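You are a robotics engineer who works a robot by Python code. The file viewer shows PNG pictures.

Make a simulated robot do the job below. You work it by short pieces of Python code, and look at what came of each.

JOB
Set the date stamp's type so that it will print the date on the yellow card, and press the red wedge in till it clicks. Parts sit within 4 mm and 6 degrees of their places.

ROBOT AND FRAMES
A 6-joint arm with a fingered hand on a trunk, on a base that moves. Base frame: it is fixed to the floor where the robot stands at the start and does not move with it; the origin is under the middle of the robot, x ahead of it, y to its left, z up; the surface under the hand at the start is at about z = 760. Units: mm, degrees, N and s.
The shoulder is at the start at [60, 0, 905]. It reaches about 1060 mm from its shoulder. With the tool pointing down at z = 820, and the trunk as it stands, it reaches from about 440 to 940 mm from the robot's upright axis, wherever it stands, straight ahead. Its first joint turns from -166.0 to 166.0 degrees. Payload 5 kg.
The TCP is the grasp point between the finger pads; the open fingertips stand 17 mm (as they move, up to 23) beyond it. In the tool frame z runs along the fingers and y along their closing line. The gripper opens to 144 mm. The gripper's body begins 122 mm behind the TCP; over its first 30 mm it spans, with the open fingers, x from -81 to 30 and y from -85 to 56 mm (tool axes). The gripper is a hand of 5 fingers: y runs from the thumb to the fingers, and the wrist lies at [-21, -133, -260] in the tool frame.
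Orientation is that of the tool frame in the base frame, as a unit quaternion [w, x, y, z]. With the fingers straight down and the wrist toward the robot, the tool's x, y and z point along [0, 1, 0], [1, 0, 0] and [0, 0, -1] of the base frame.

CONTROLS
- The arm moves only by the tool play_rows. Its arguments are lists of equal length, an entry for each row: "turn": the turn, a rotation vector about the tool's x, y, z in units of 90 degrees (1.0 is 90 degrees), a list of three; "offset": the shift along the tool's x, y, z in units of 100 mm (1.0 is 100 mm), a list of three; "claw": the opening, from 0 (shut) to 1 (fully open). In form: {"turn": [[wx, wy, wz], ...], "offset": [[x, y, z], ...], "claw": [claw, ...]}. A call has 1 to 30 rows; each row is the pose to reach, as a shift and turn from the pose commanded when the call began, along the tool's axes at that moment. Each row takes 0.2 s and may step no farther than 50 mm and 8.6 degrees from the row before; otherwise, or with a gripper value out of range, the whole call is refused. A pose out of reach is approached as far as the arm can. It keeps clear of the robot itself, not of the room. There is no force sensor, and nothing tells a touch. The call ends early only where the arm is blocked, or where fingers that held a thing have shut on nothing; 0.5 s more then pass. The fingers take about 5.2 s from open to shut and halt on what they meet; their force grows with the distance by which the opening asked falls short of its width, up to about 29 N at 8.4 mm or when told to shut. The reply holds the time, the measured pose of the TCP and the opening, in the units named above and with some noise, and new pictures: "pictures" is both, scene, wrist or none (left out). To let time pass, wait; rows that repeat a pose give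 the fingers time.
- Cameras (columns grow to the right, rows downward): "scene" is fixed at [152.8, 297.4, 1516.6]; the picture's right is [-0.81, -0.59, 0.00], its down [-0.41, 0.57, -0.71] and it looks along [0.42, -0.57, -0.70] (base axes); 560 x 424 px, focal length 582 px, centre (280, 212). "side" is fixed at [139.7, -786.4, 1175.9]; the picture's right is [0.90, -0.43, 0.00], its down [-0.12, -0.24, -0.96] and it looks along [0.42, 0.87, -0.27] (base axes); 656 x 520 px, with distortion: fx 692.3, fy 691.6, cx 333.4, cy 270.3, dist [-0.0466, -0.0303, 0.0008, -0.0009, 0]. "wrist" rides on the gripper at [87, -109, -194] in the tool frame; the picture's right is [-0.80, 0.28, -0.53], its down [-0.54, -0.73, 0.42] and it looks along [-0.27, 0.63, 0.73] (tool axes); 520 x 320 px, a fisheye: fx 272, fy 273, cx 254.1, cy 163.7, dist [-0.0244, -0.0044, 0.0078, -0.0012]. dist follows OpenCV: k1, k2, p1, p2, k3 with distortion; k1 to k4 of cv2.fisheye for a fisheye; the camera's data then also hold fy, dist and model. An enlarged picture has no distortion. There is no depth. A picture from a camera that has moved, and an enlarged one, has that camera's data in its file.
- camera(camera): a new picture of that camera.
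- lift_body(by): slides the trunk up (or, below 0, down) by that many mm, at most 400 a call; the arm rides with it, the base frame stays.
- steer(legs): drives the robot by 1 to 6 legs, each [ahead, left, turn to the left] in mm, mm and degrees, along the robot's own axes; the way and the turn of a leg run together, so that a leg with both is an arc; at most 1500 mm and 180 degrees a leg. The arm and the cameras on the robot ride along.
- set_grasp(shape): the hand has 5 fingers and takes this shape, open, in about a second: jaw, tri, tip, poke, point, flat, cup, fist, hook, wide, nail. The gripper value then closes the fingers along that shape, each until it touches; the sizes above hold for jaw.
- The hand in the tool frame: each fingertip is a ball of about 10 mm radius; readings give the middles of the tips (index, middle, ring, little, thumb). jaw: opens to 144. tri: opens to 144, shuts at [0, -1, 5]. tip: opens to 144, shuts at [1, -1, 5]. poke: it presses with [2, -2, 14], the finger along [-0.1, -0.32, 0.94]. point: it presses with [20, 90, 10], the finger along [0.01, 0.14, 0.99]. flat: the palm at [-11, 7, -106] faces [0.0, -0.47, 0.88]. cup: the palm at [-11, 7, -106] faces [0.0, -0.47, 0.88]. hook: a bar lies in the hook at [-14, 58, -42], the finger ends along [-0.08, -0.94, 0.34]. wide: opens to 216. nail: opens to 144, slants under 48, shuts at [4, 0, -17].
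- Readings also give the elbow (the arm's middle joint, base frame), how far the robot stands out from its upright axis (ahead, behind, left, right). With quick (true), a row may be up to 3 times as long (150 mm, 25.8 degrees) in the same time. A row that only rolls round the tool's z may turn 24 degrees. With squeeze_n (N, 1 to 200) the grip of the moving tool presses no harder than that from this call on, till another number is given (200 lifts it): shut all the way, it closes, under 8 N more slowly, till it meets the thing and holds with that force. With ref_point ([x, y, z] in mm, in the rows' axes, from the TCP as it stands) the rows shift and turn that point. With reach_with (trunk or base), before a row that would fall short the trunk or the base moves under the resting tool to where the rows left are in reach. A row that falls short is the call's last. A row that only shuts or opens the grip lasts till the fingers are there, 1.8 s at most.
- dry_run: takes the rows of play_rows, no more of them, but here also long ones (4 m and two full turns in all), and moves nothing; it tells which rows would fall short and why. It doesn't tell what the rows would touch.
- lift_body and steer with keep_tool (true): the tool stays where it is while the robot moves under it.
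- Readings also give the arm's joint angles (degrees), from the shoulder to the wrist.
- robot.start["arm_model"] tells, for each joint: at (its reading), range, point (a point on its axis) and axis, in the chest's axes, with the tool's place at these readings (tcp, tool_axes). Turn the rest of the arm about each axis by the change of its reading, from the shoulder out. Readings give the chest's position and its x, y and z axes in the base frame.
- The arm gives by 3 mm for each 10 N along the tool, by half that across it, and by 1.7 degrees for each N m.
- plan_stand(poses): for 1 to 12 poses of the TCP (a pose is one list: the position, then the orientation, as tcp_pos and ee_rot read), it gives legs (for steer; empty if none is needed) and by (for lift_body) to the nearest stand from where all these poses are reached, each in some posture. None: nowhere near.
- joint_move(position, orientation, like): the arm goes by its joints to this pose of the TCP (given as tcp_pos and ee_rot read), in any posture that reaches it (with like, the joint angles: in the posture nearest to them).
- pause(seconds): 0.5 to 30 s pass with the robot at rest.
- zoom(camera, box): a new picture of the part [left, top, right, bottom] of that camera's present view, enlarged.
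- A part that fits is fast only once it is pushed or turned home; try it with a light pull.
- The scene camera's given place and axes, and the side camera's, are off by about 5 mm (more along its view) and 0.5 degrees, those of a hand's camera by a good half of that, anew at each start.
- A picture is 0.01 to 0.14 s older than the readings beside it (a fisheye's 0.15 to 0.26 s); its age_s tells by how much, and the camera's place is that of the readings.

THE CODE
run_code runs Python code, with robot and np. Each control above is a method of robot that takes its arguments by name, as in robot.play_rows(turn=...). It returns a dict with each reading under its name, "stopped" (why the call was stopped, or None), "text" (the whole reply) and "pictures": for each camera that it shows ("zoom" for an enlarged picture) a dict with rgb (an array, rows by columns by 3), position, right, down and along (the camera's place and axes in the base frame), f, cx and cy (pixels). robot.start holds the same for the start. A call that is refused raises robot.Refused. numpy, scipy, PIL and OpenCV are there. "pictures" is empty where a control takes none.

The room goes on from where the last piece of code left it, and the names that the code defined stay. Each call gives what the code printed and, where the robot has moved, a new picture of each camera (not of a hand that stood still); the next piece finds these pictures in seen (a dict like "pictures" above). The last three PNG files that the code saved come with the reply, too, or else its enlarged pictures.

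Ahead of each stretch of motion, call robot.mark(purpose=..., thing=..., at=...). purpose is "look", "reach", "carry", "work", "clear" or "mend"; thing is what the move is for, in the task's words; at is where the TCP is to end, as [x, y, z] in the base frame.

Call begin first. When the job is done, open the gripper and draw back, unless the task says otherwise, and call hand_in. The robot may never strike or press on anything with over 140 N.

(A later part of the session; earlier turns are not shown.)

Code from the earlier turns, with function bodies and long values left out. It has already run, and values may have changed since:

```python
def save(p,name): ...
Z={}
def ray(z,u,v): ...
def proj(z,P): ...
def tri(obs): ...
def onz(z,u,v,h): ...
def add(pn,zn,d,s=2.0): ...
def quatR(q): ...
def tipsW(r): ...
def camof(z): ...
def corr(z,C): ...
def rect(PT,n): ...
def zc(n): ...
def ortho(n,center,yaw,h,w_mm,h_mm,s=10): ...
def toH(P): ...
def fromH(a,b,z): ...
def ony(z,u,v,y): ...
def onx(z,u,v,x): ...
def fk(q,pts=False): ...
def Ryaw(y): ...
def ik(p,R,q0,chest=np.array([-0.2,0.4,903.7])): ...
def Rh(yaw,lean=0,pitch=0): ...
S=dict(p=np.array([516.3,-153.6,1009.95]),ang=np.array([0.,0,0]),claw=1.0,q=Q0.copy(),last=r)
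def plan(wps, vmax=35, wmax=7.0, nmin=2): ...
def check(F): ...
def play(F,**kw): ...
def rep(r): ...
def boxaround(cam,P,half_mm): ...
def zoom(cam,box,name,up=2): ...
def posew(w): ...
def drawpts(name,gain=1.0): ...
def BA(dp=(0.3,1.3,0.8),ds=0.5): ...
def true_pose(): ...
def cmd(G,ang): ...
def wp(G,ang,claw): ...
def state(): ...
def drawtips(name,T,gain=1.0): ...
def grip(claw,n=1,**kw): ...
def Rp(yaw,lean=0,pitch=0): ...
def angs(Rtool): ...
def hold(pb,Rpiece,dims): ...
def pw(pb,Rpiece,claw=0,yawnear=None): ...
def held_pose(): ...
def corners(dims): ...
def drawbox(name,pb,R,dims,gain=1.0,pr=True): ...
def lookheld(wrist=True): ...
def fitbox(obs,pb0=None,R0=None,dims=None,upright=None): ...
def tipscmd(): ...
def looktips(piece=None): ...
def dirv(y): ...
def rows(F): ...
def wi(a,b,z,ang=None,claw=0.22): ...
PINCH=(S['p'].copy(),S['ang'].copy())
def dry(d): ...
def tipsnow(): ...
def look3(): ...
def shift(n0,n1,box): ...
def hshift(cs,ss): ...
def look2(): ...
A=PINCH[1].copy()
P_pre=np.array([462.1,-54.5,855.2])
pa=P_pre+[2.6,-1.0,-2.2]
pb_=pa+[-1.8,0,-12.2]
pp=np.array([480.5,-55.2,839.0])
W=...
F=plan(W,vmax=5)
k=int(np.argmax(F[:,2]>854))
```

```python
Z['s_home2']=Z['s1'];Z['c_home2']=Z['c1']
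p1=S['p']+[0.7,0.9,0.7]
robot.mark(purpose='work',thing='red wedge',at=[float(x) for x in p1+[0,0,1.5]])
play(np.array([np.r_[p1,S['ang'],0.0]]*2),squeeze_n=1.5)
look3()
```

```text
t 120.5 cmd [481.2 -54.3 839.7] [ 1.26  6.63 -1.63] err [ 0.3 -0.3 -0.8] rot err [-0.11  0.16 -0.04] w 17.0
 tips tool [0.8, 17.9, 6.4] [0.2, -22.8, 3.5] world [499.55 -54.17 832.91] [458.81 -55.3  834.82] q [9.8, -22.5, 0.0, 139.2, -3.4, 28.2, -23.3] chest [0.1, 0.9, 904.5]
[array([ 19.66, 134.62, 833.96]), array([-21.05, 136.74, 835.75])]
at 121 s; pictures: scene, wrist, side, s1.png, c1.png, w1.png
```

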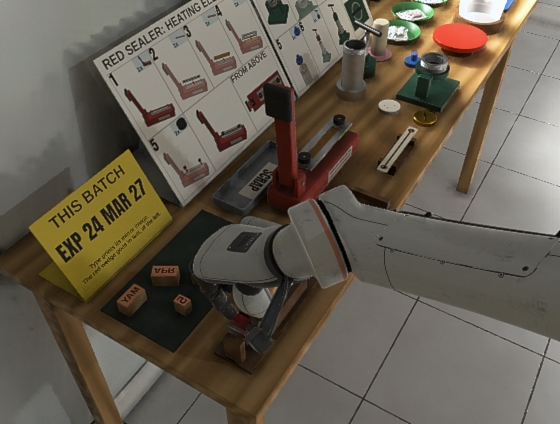

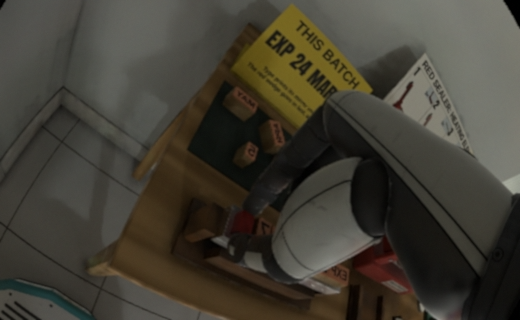

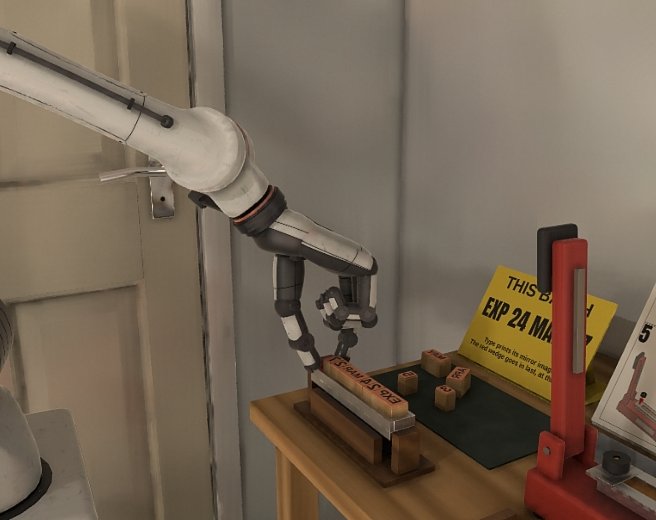

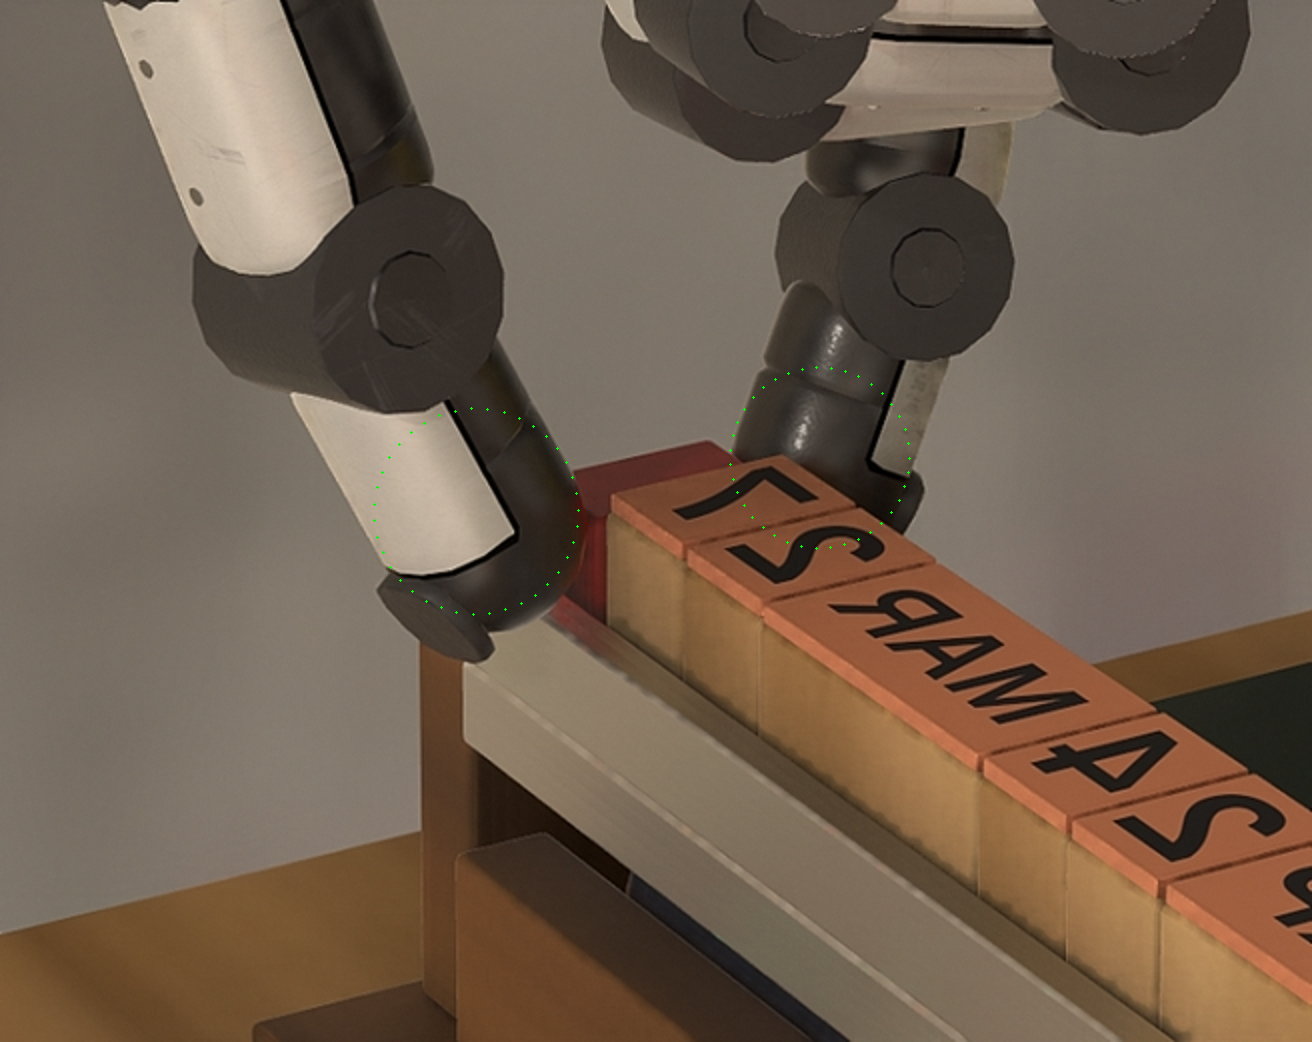

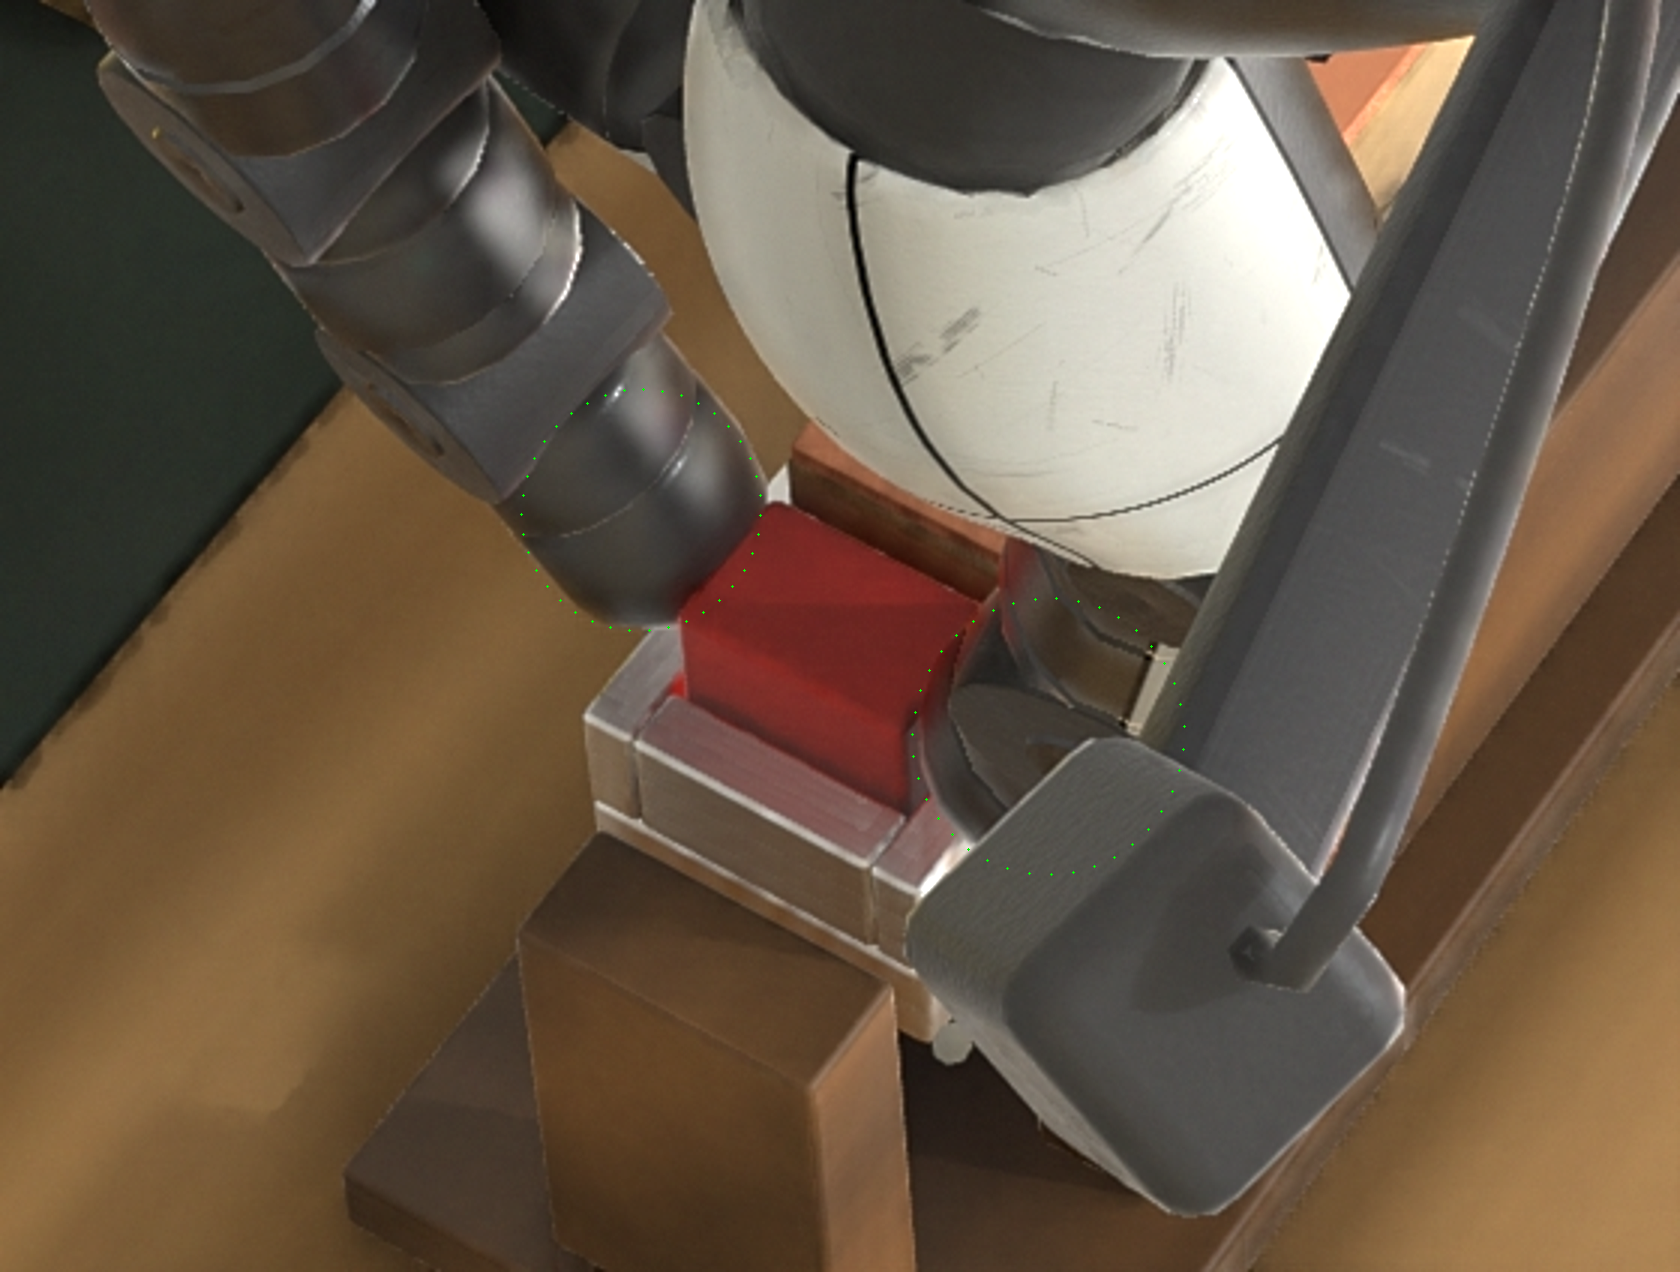

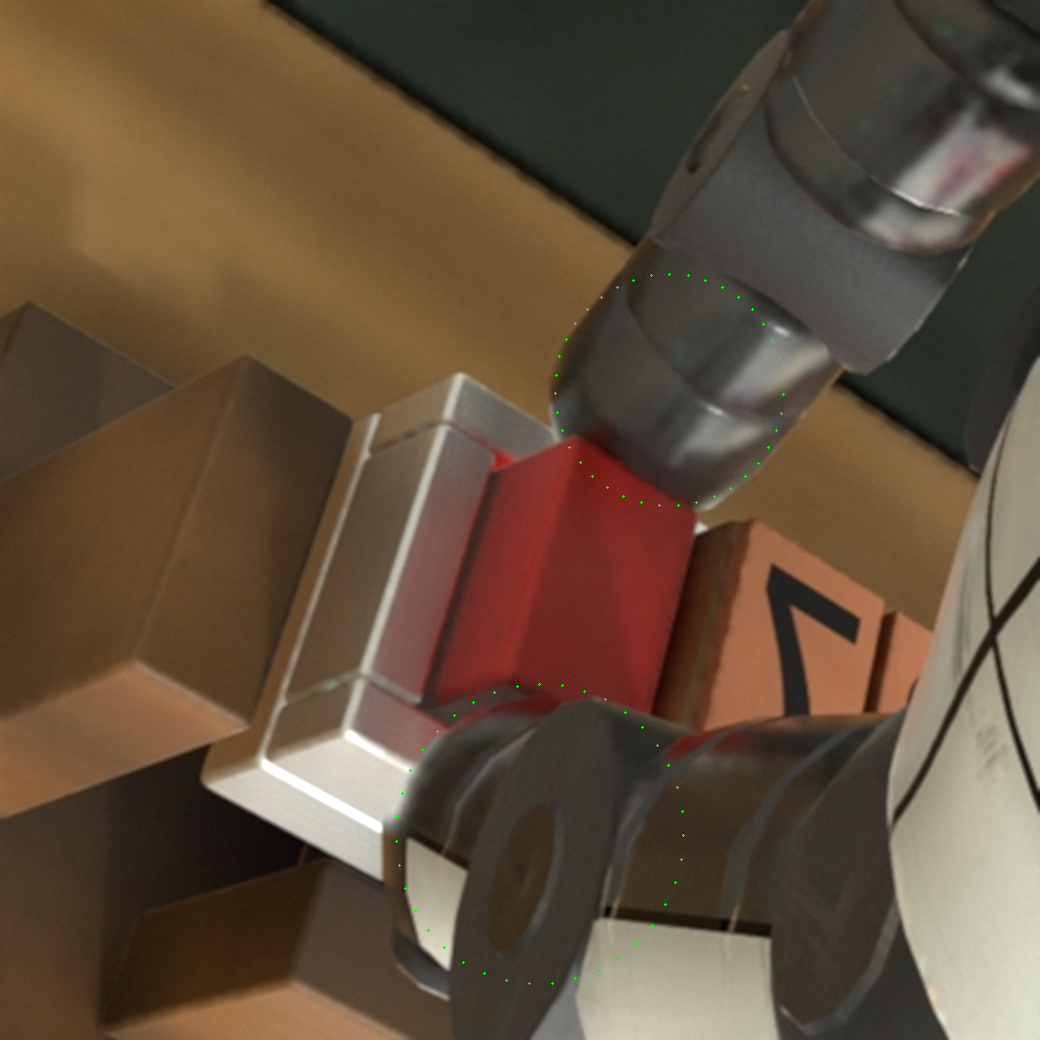

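```python
Z['s_pinch2']=Z['s1'];Z['c_pinch2']=Z['c1']
p1=S['p'].copy()
F=plan([(p1+[0,0,1.3],S['ang'],0)],vmax=2.5);F[:,6]=0
play(F)
look3()
```

```text
t 121.3 cmd [481.2 -54.3 841. ] [ 1.26  6.63 -1.63] err [ 0.3 -0.1 -1.6] rot err [-0.11  0.16 -0.04] w 17.3
 tips tool [0.5, 17.5, 6.1] [0.2, -22.8, 3.5] world [499.15 -54.24 833.73] [458.81 -55.1  835.32] q [9.8, -22.6, 0.0, 139.2, -3.5, 28.4, -23.2] chest [0.2, 0.9, 904.4]
[array([ 19.24, 134.39, 835.58]), array([-21.05, 136.74, 837.05])]
at 121 s; pictures: scene, wrist, side, s1.png, c1.png, w1.png
```

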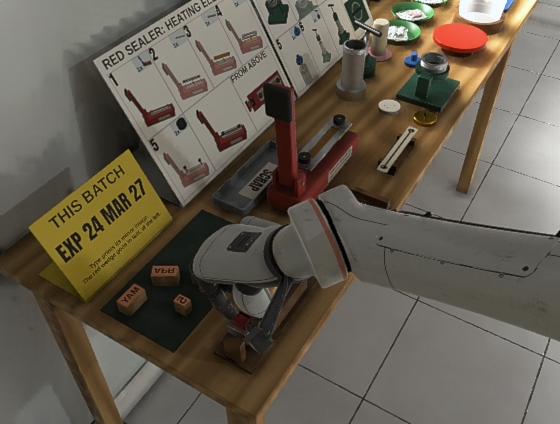

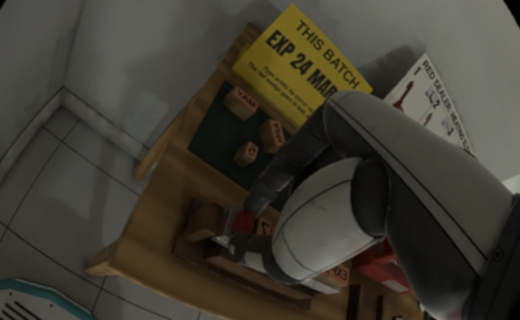

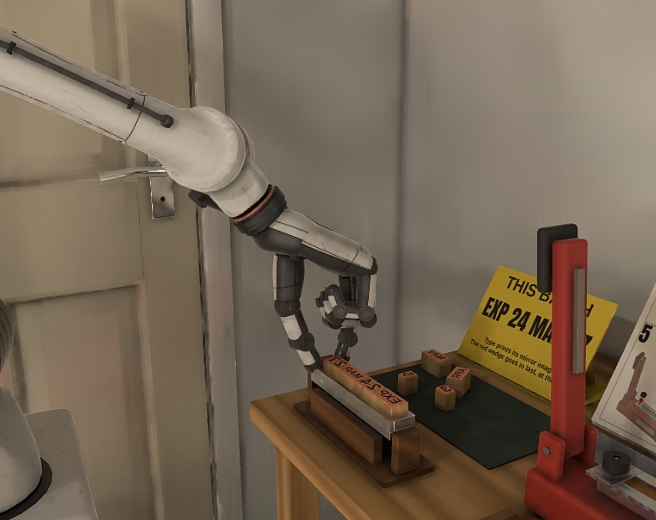

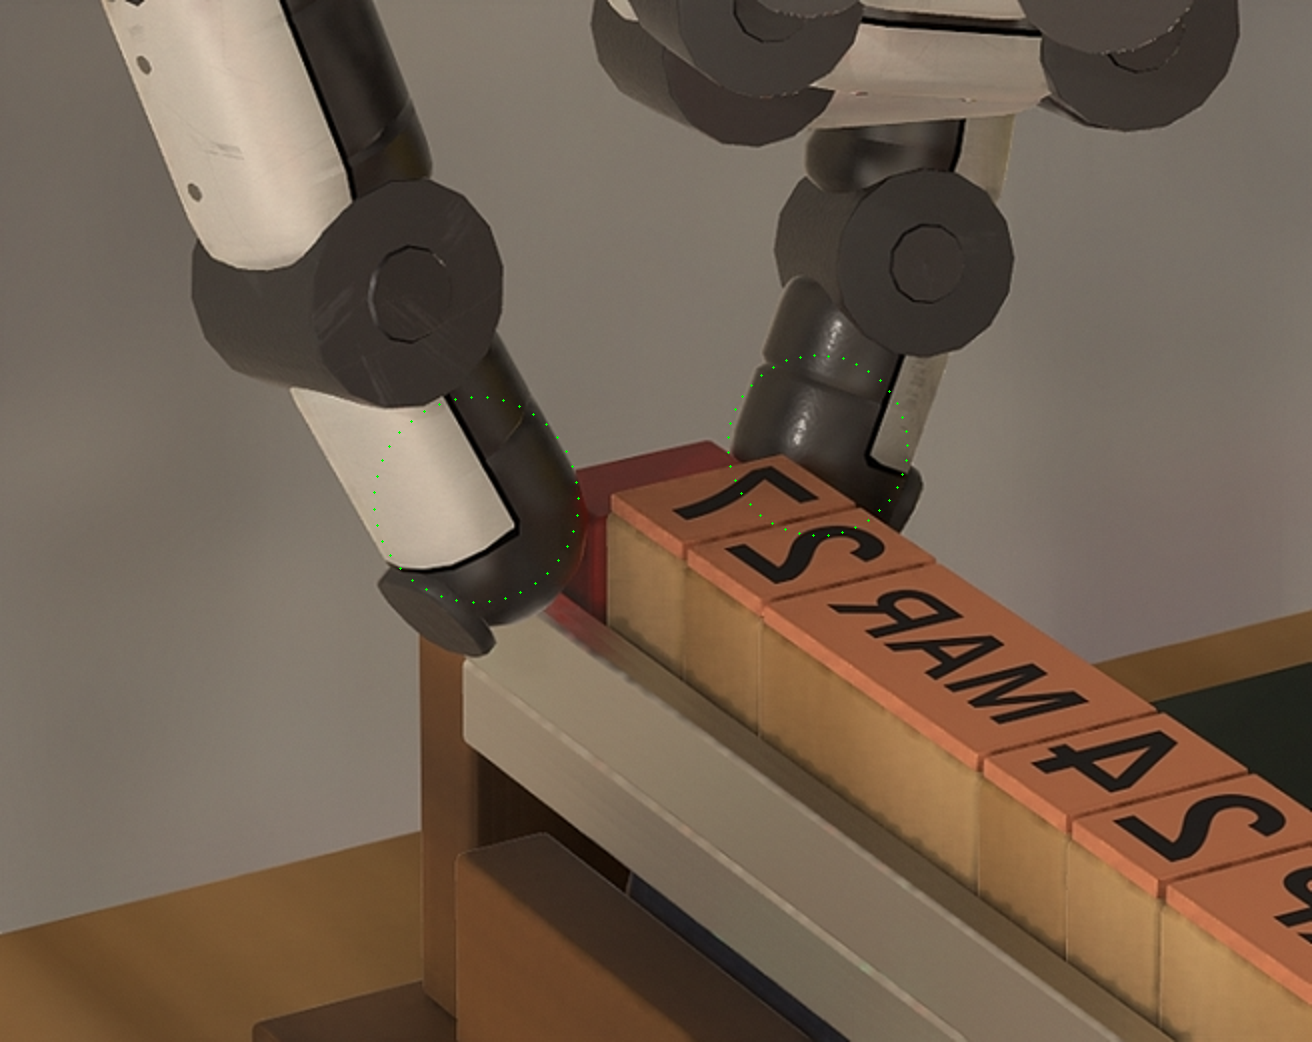

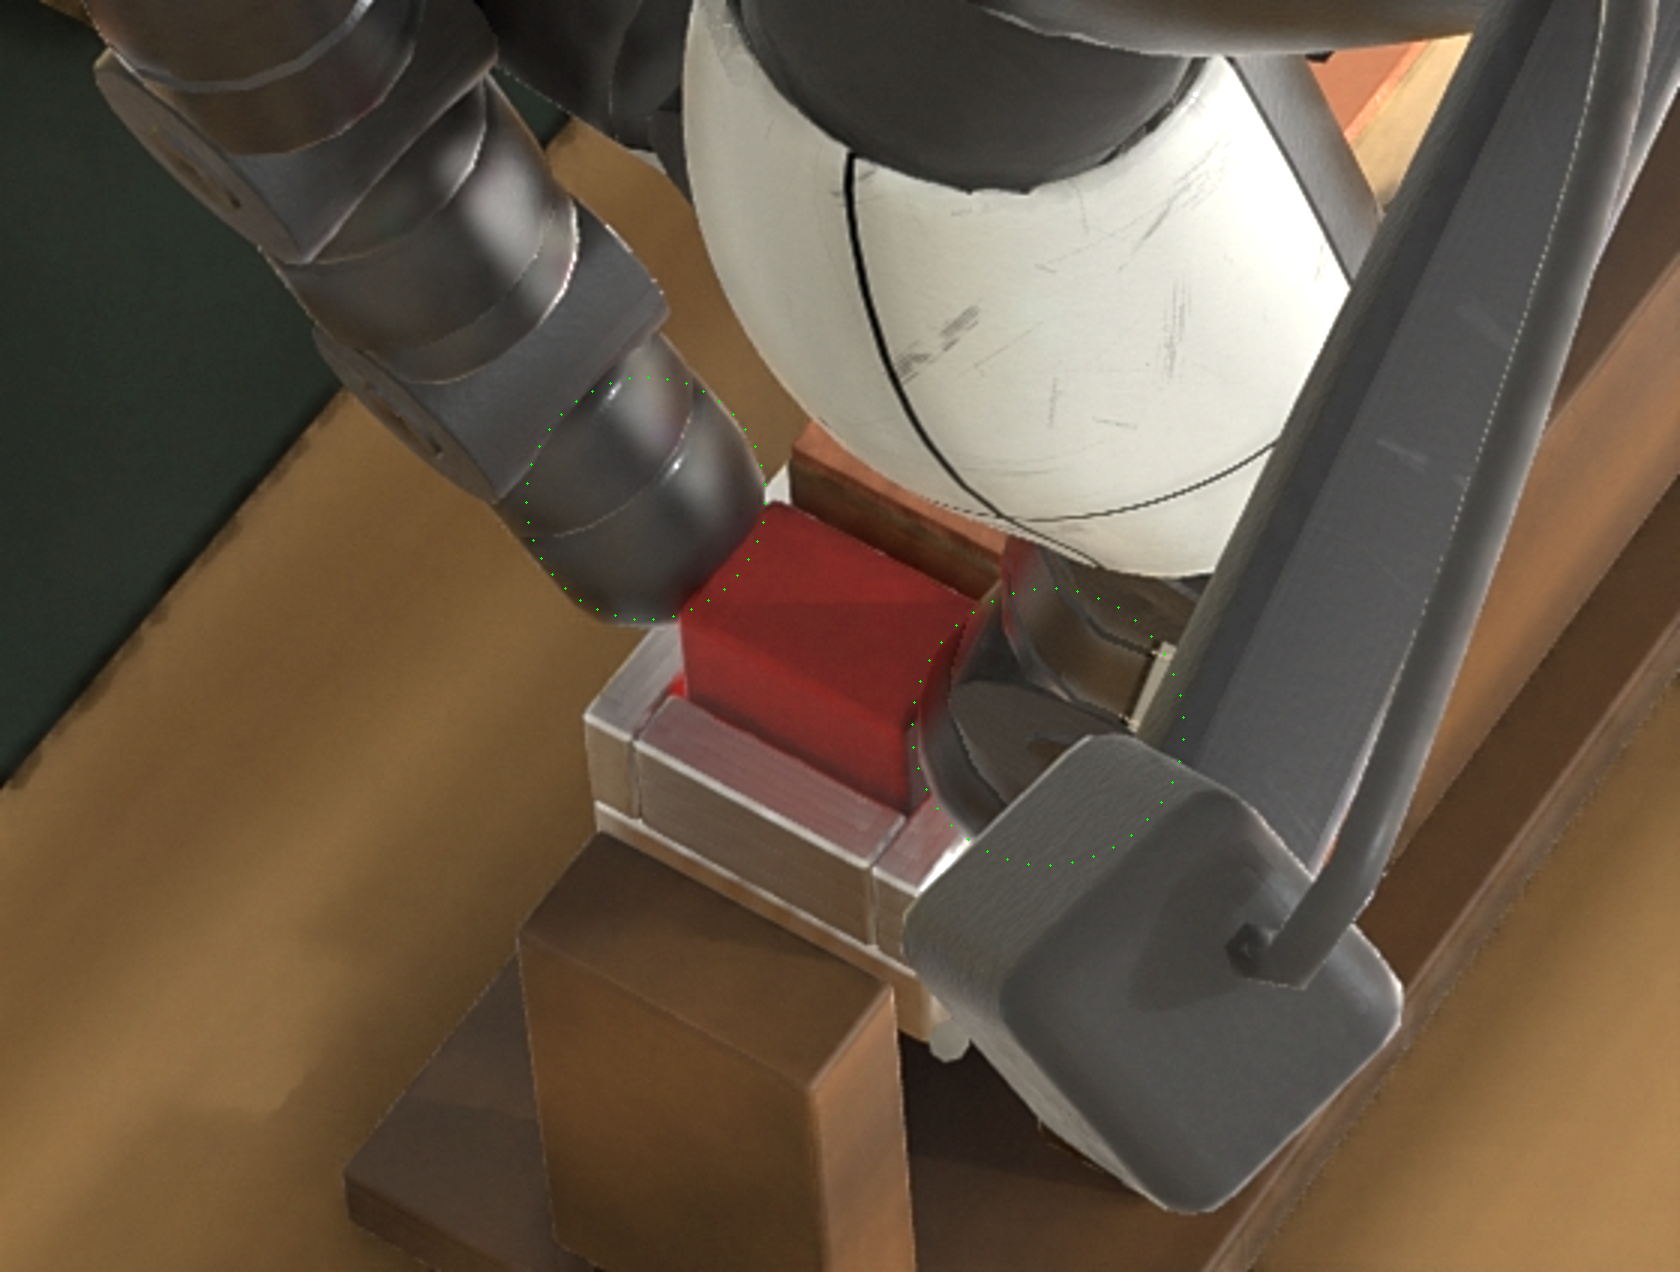

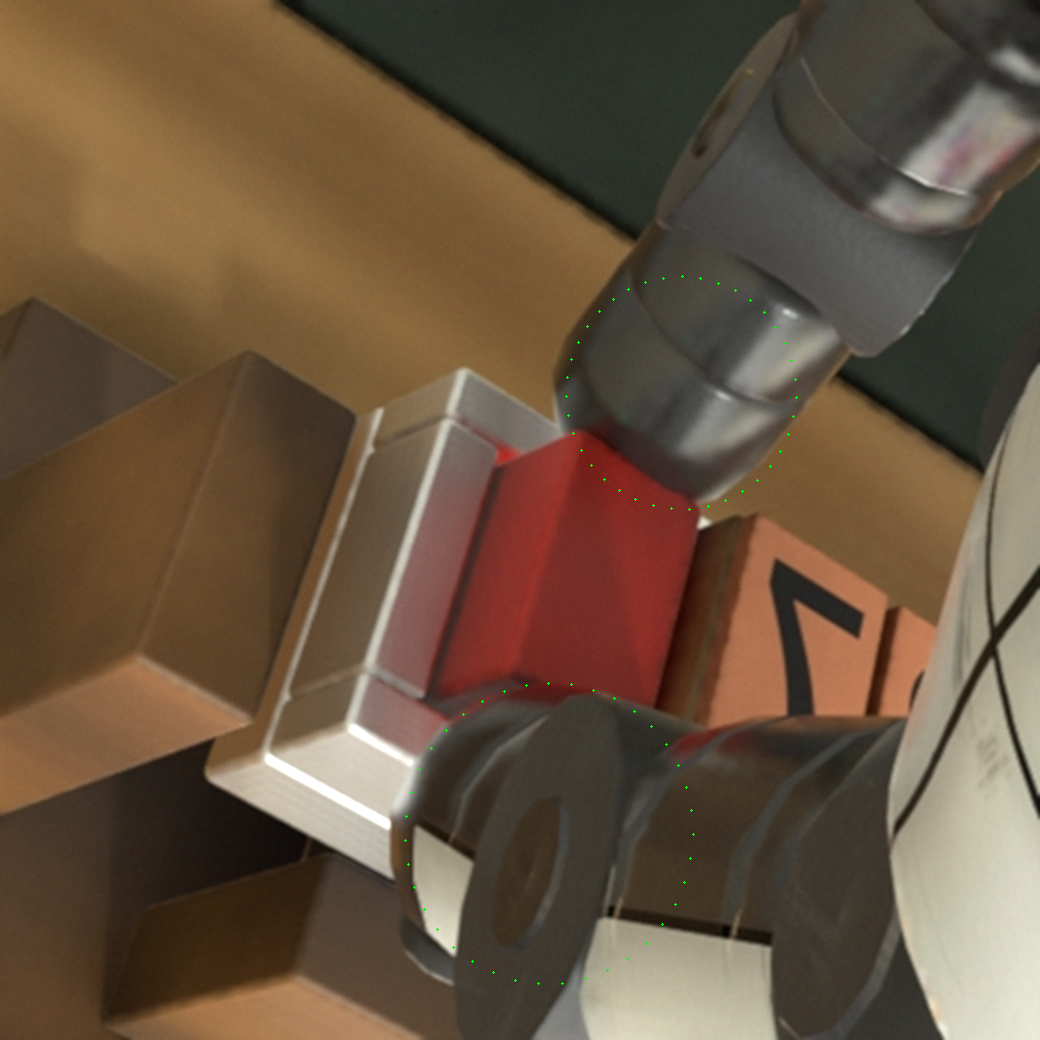

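```python
F=plan([(p1+[0,0,3.0],S['ang'],0)],vmax=2.5);F[:,6]=0
play(F)
look3()
```

```text
t 122.1 cmd [481.2 -54.3 842.7] [ 1.26  6.63 -1.63] err [-0.2  0.4  0.6] rot err [-0.11  0.16 -0.04] w 17.3
 tips tool [0.5, 17.5, 6.1] [0.2, -22.8, 3.5] world [498.65 -53.74 837.63] [458.31 -54.6  839.22] q [9.7, -22.7, 0.0, 138.9, -3.7, 28.7, -23.1] chest [0.2, 1.0, 904.4]
[array([ 19.24, 134.39, 837.28]), array([-21.05, 136.74, 838.75])]
at 122 s; pictures: scene, wrist, side, s1.png, c1.png, w1.png
```

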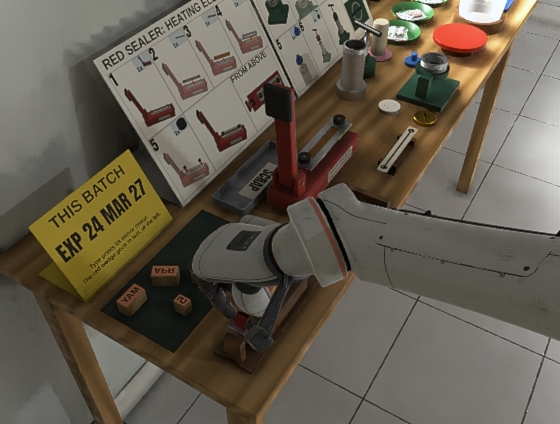

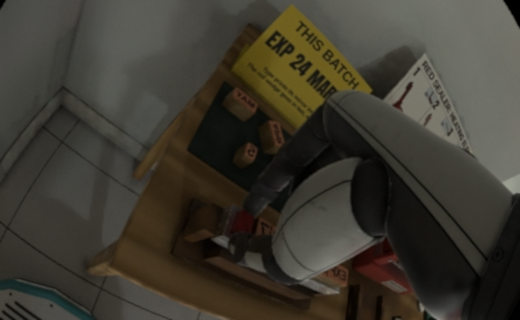

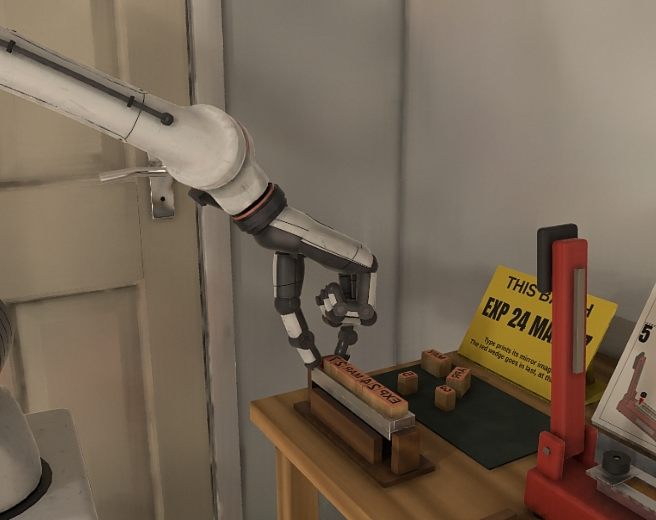

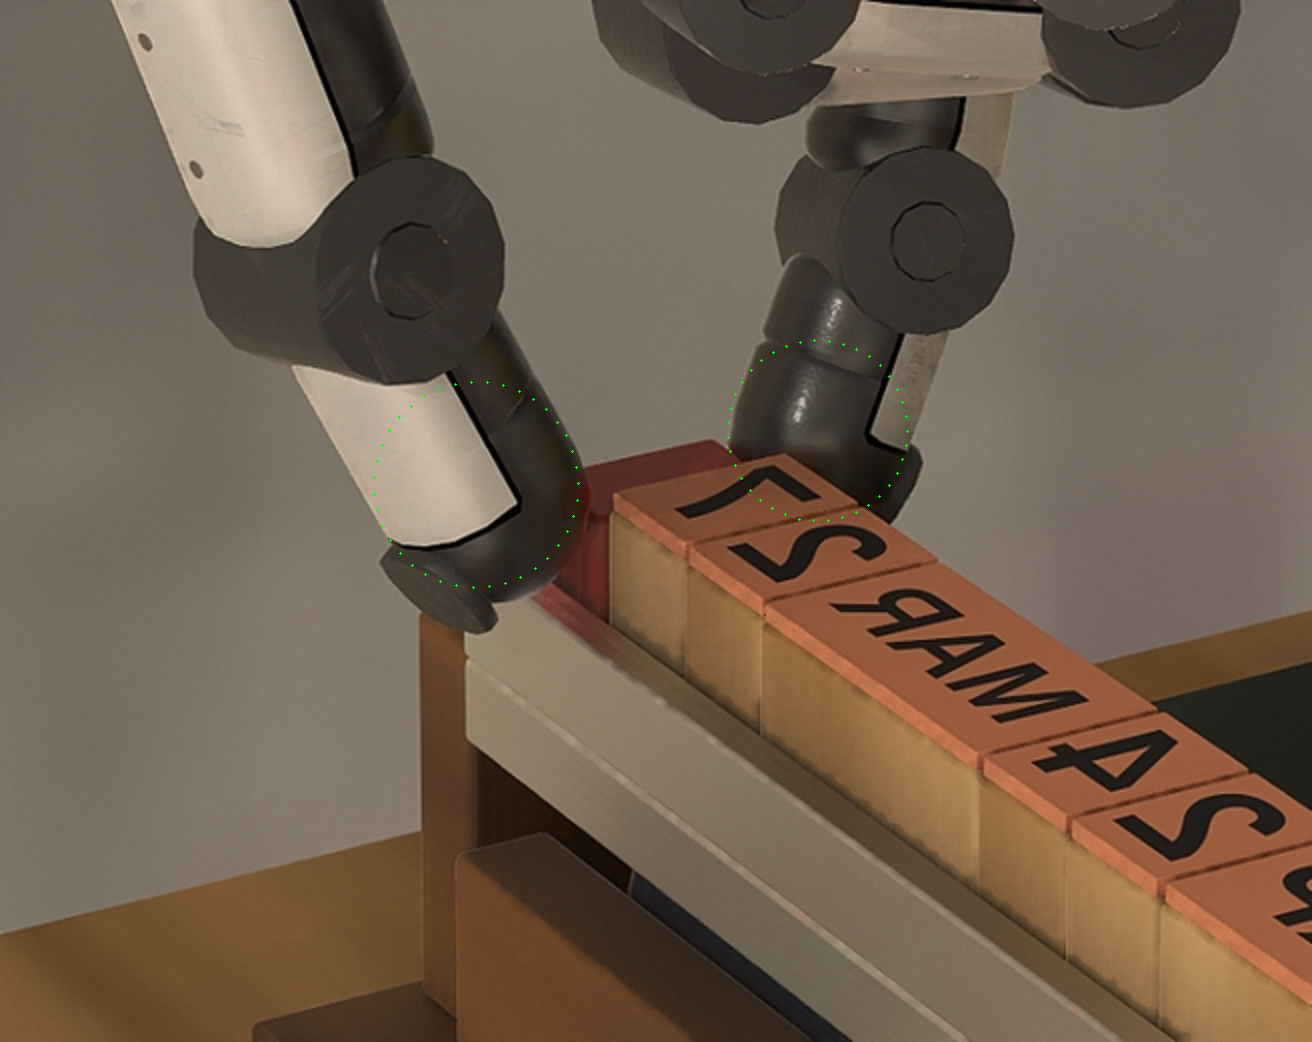

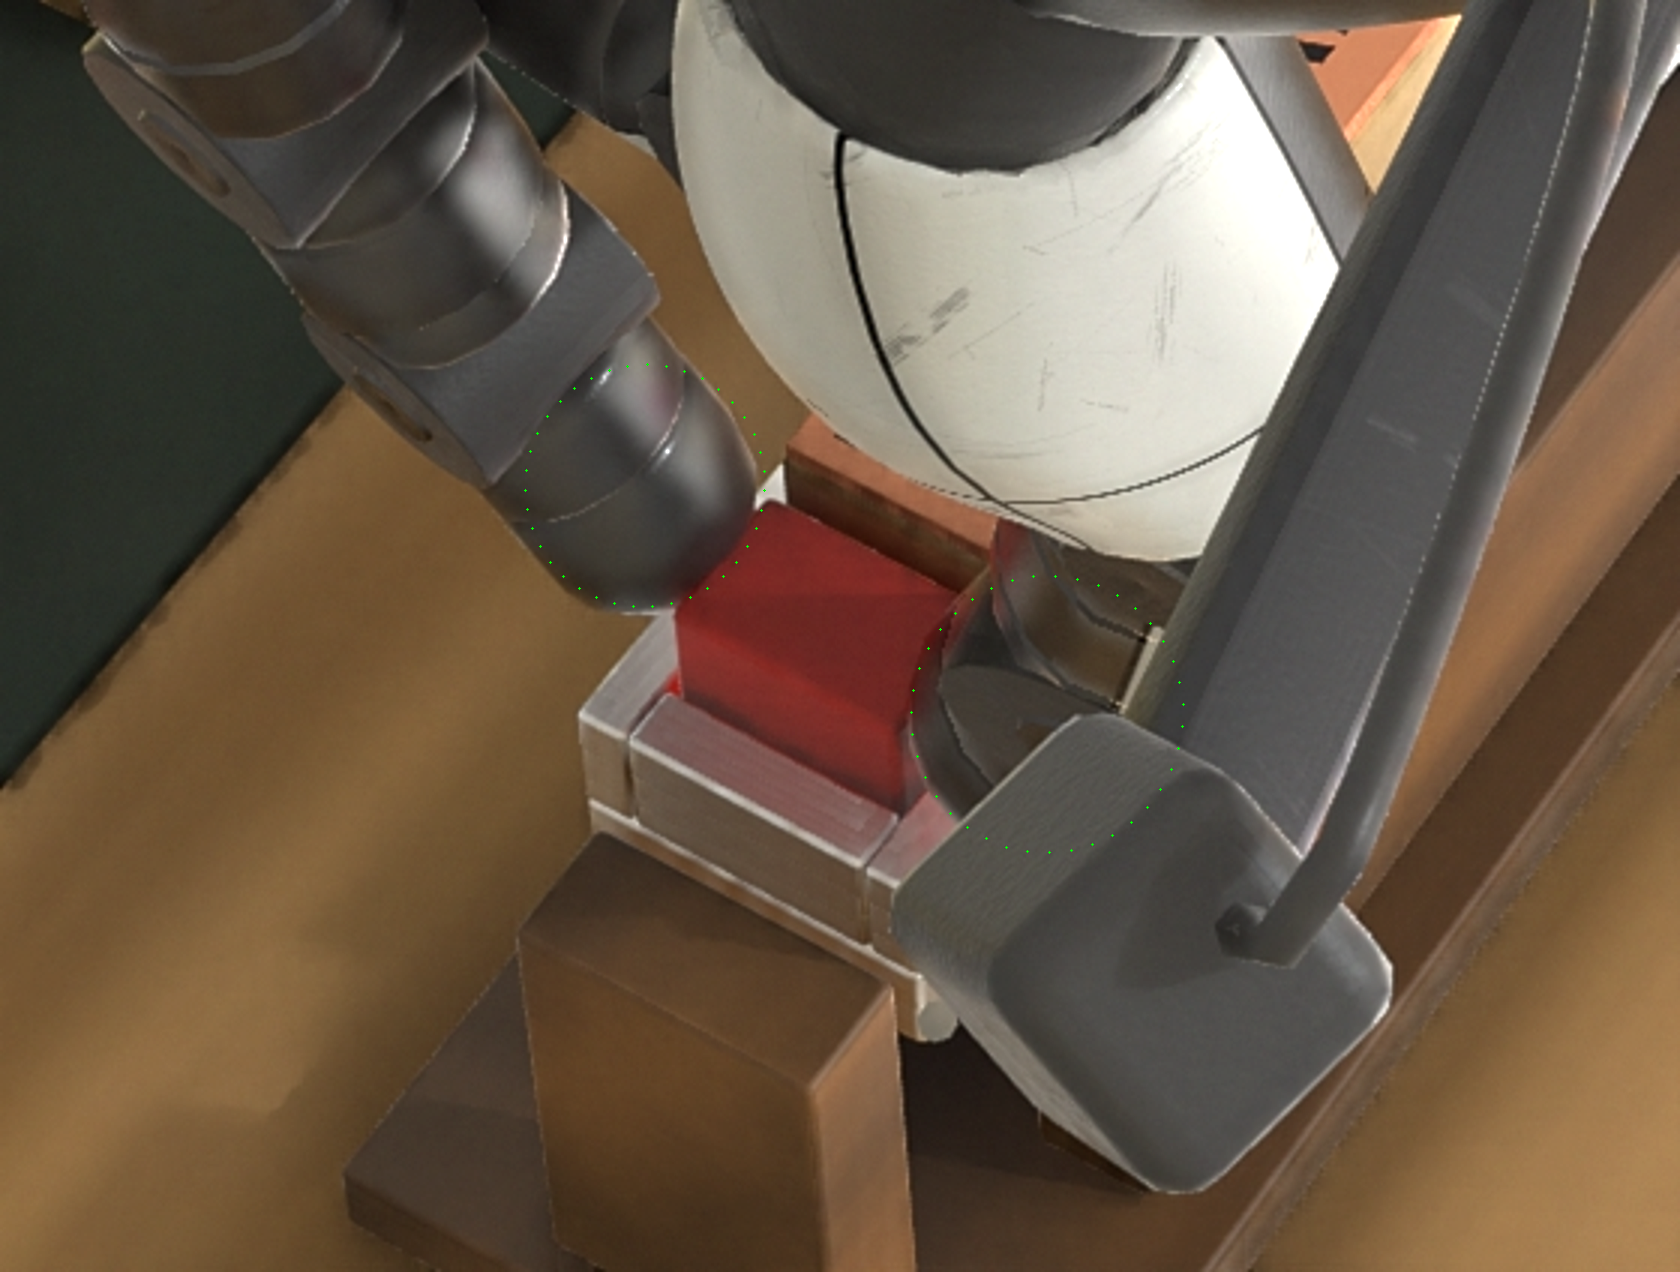

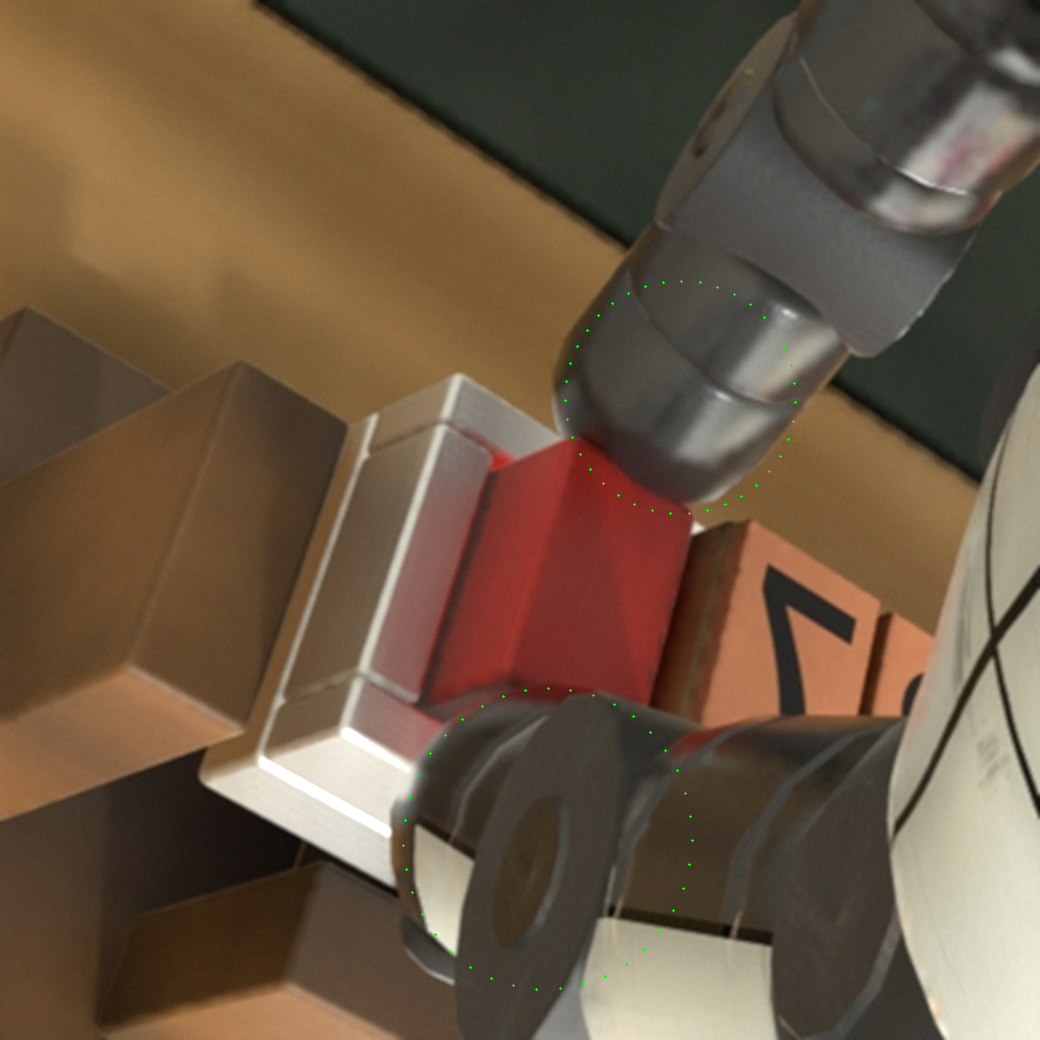

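```python
end=np.array([490,-25,965.])
robot.mark(purpose='clear',thing='red wedge',at=[float(x) for x in end])
F=plan([(S['p']+[0,0,30],S['ang'],0.3),(end,S['ang'],0.5)],vmax=22)
F[:,6]=np.linspace(0.26,0.55,len(F))
F=np.vstack([np.r_[S['p'],S['ang'],0.24],F])
print(robot.dry_run(**rows(F))['text'][:60])
play(F)
look2()
z=zoom('side',[290,335,440,455],'row')
```

```text
every row is in reach
fingertips at the last pose, as now be
t 125.2 cmd [490. -25. 965.] [ 1.26  6.63 -1.63] err [-0.   0.6  1.7] rot err [-0.2   0.24 -0.05] w 77.8
 tips tool [-0.1, 48.6, 6.1] [0.6, -50.7, 4.2] world [538.74 -24.19 961.83] [439.43 -25.38 961.23] q [3.8, -26.3, 0.0, 123.9, -16.6, 50.7, -19.0] chest [0.1, 1.0, 904.4]
at 125 s; pictures: scene, wrist, side, s1.png, c1.png, row.png
```

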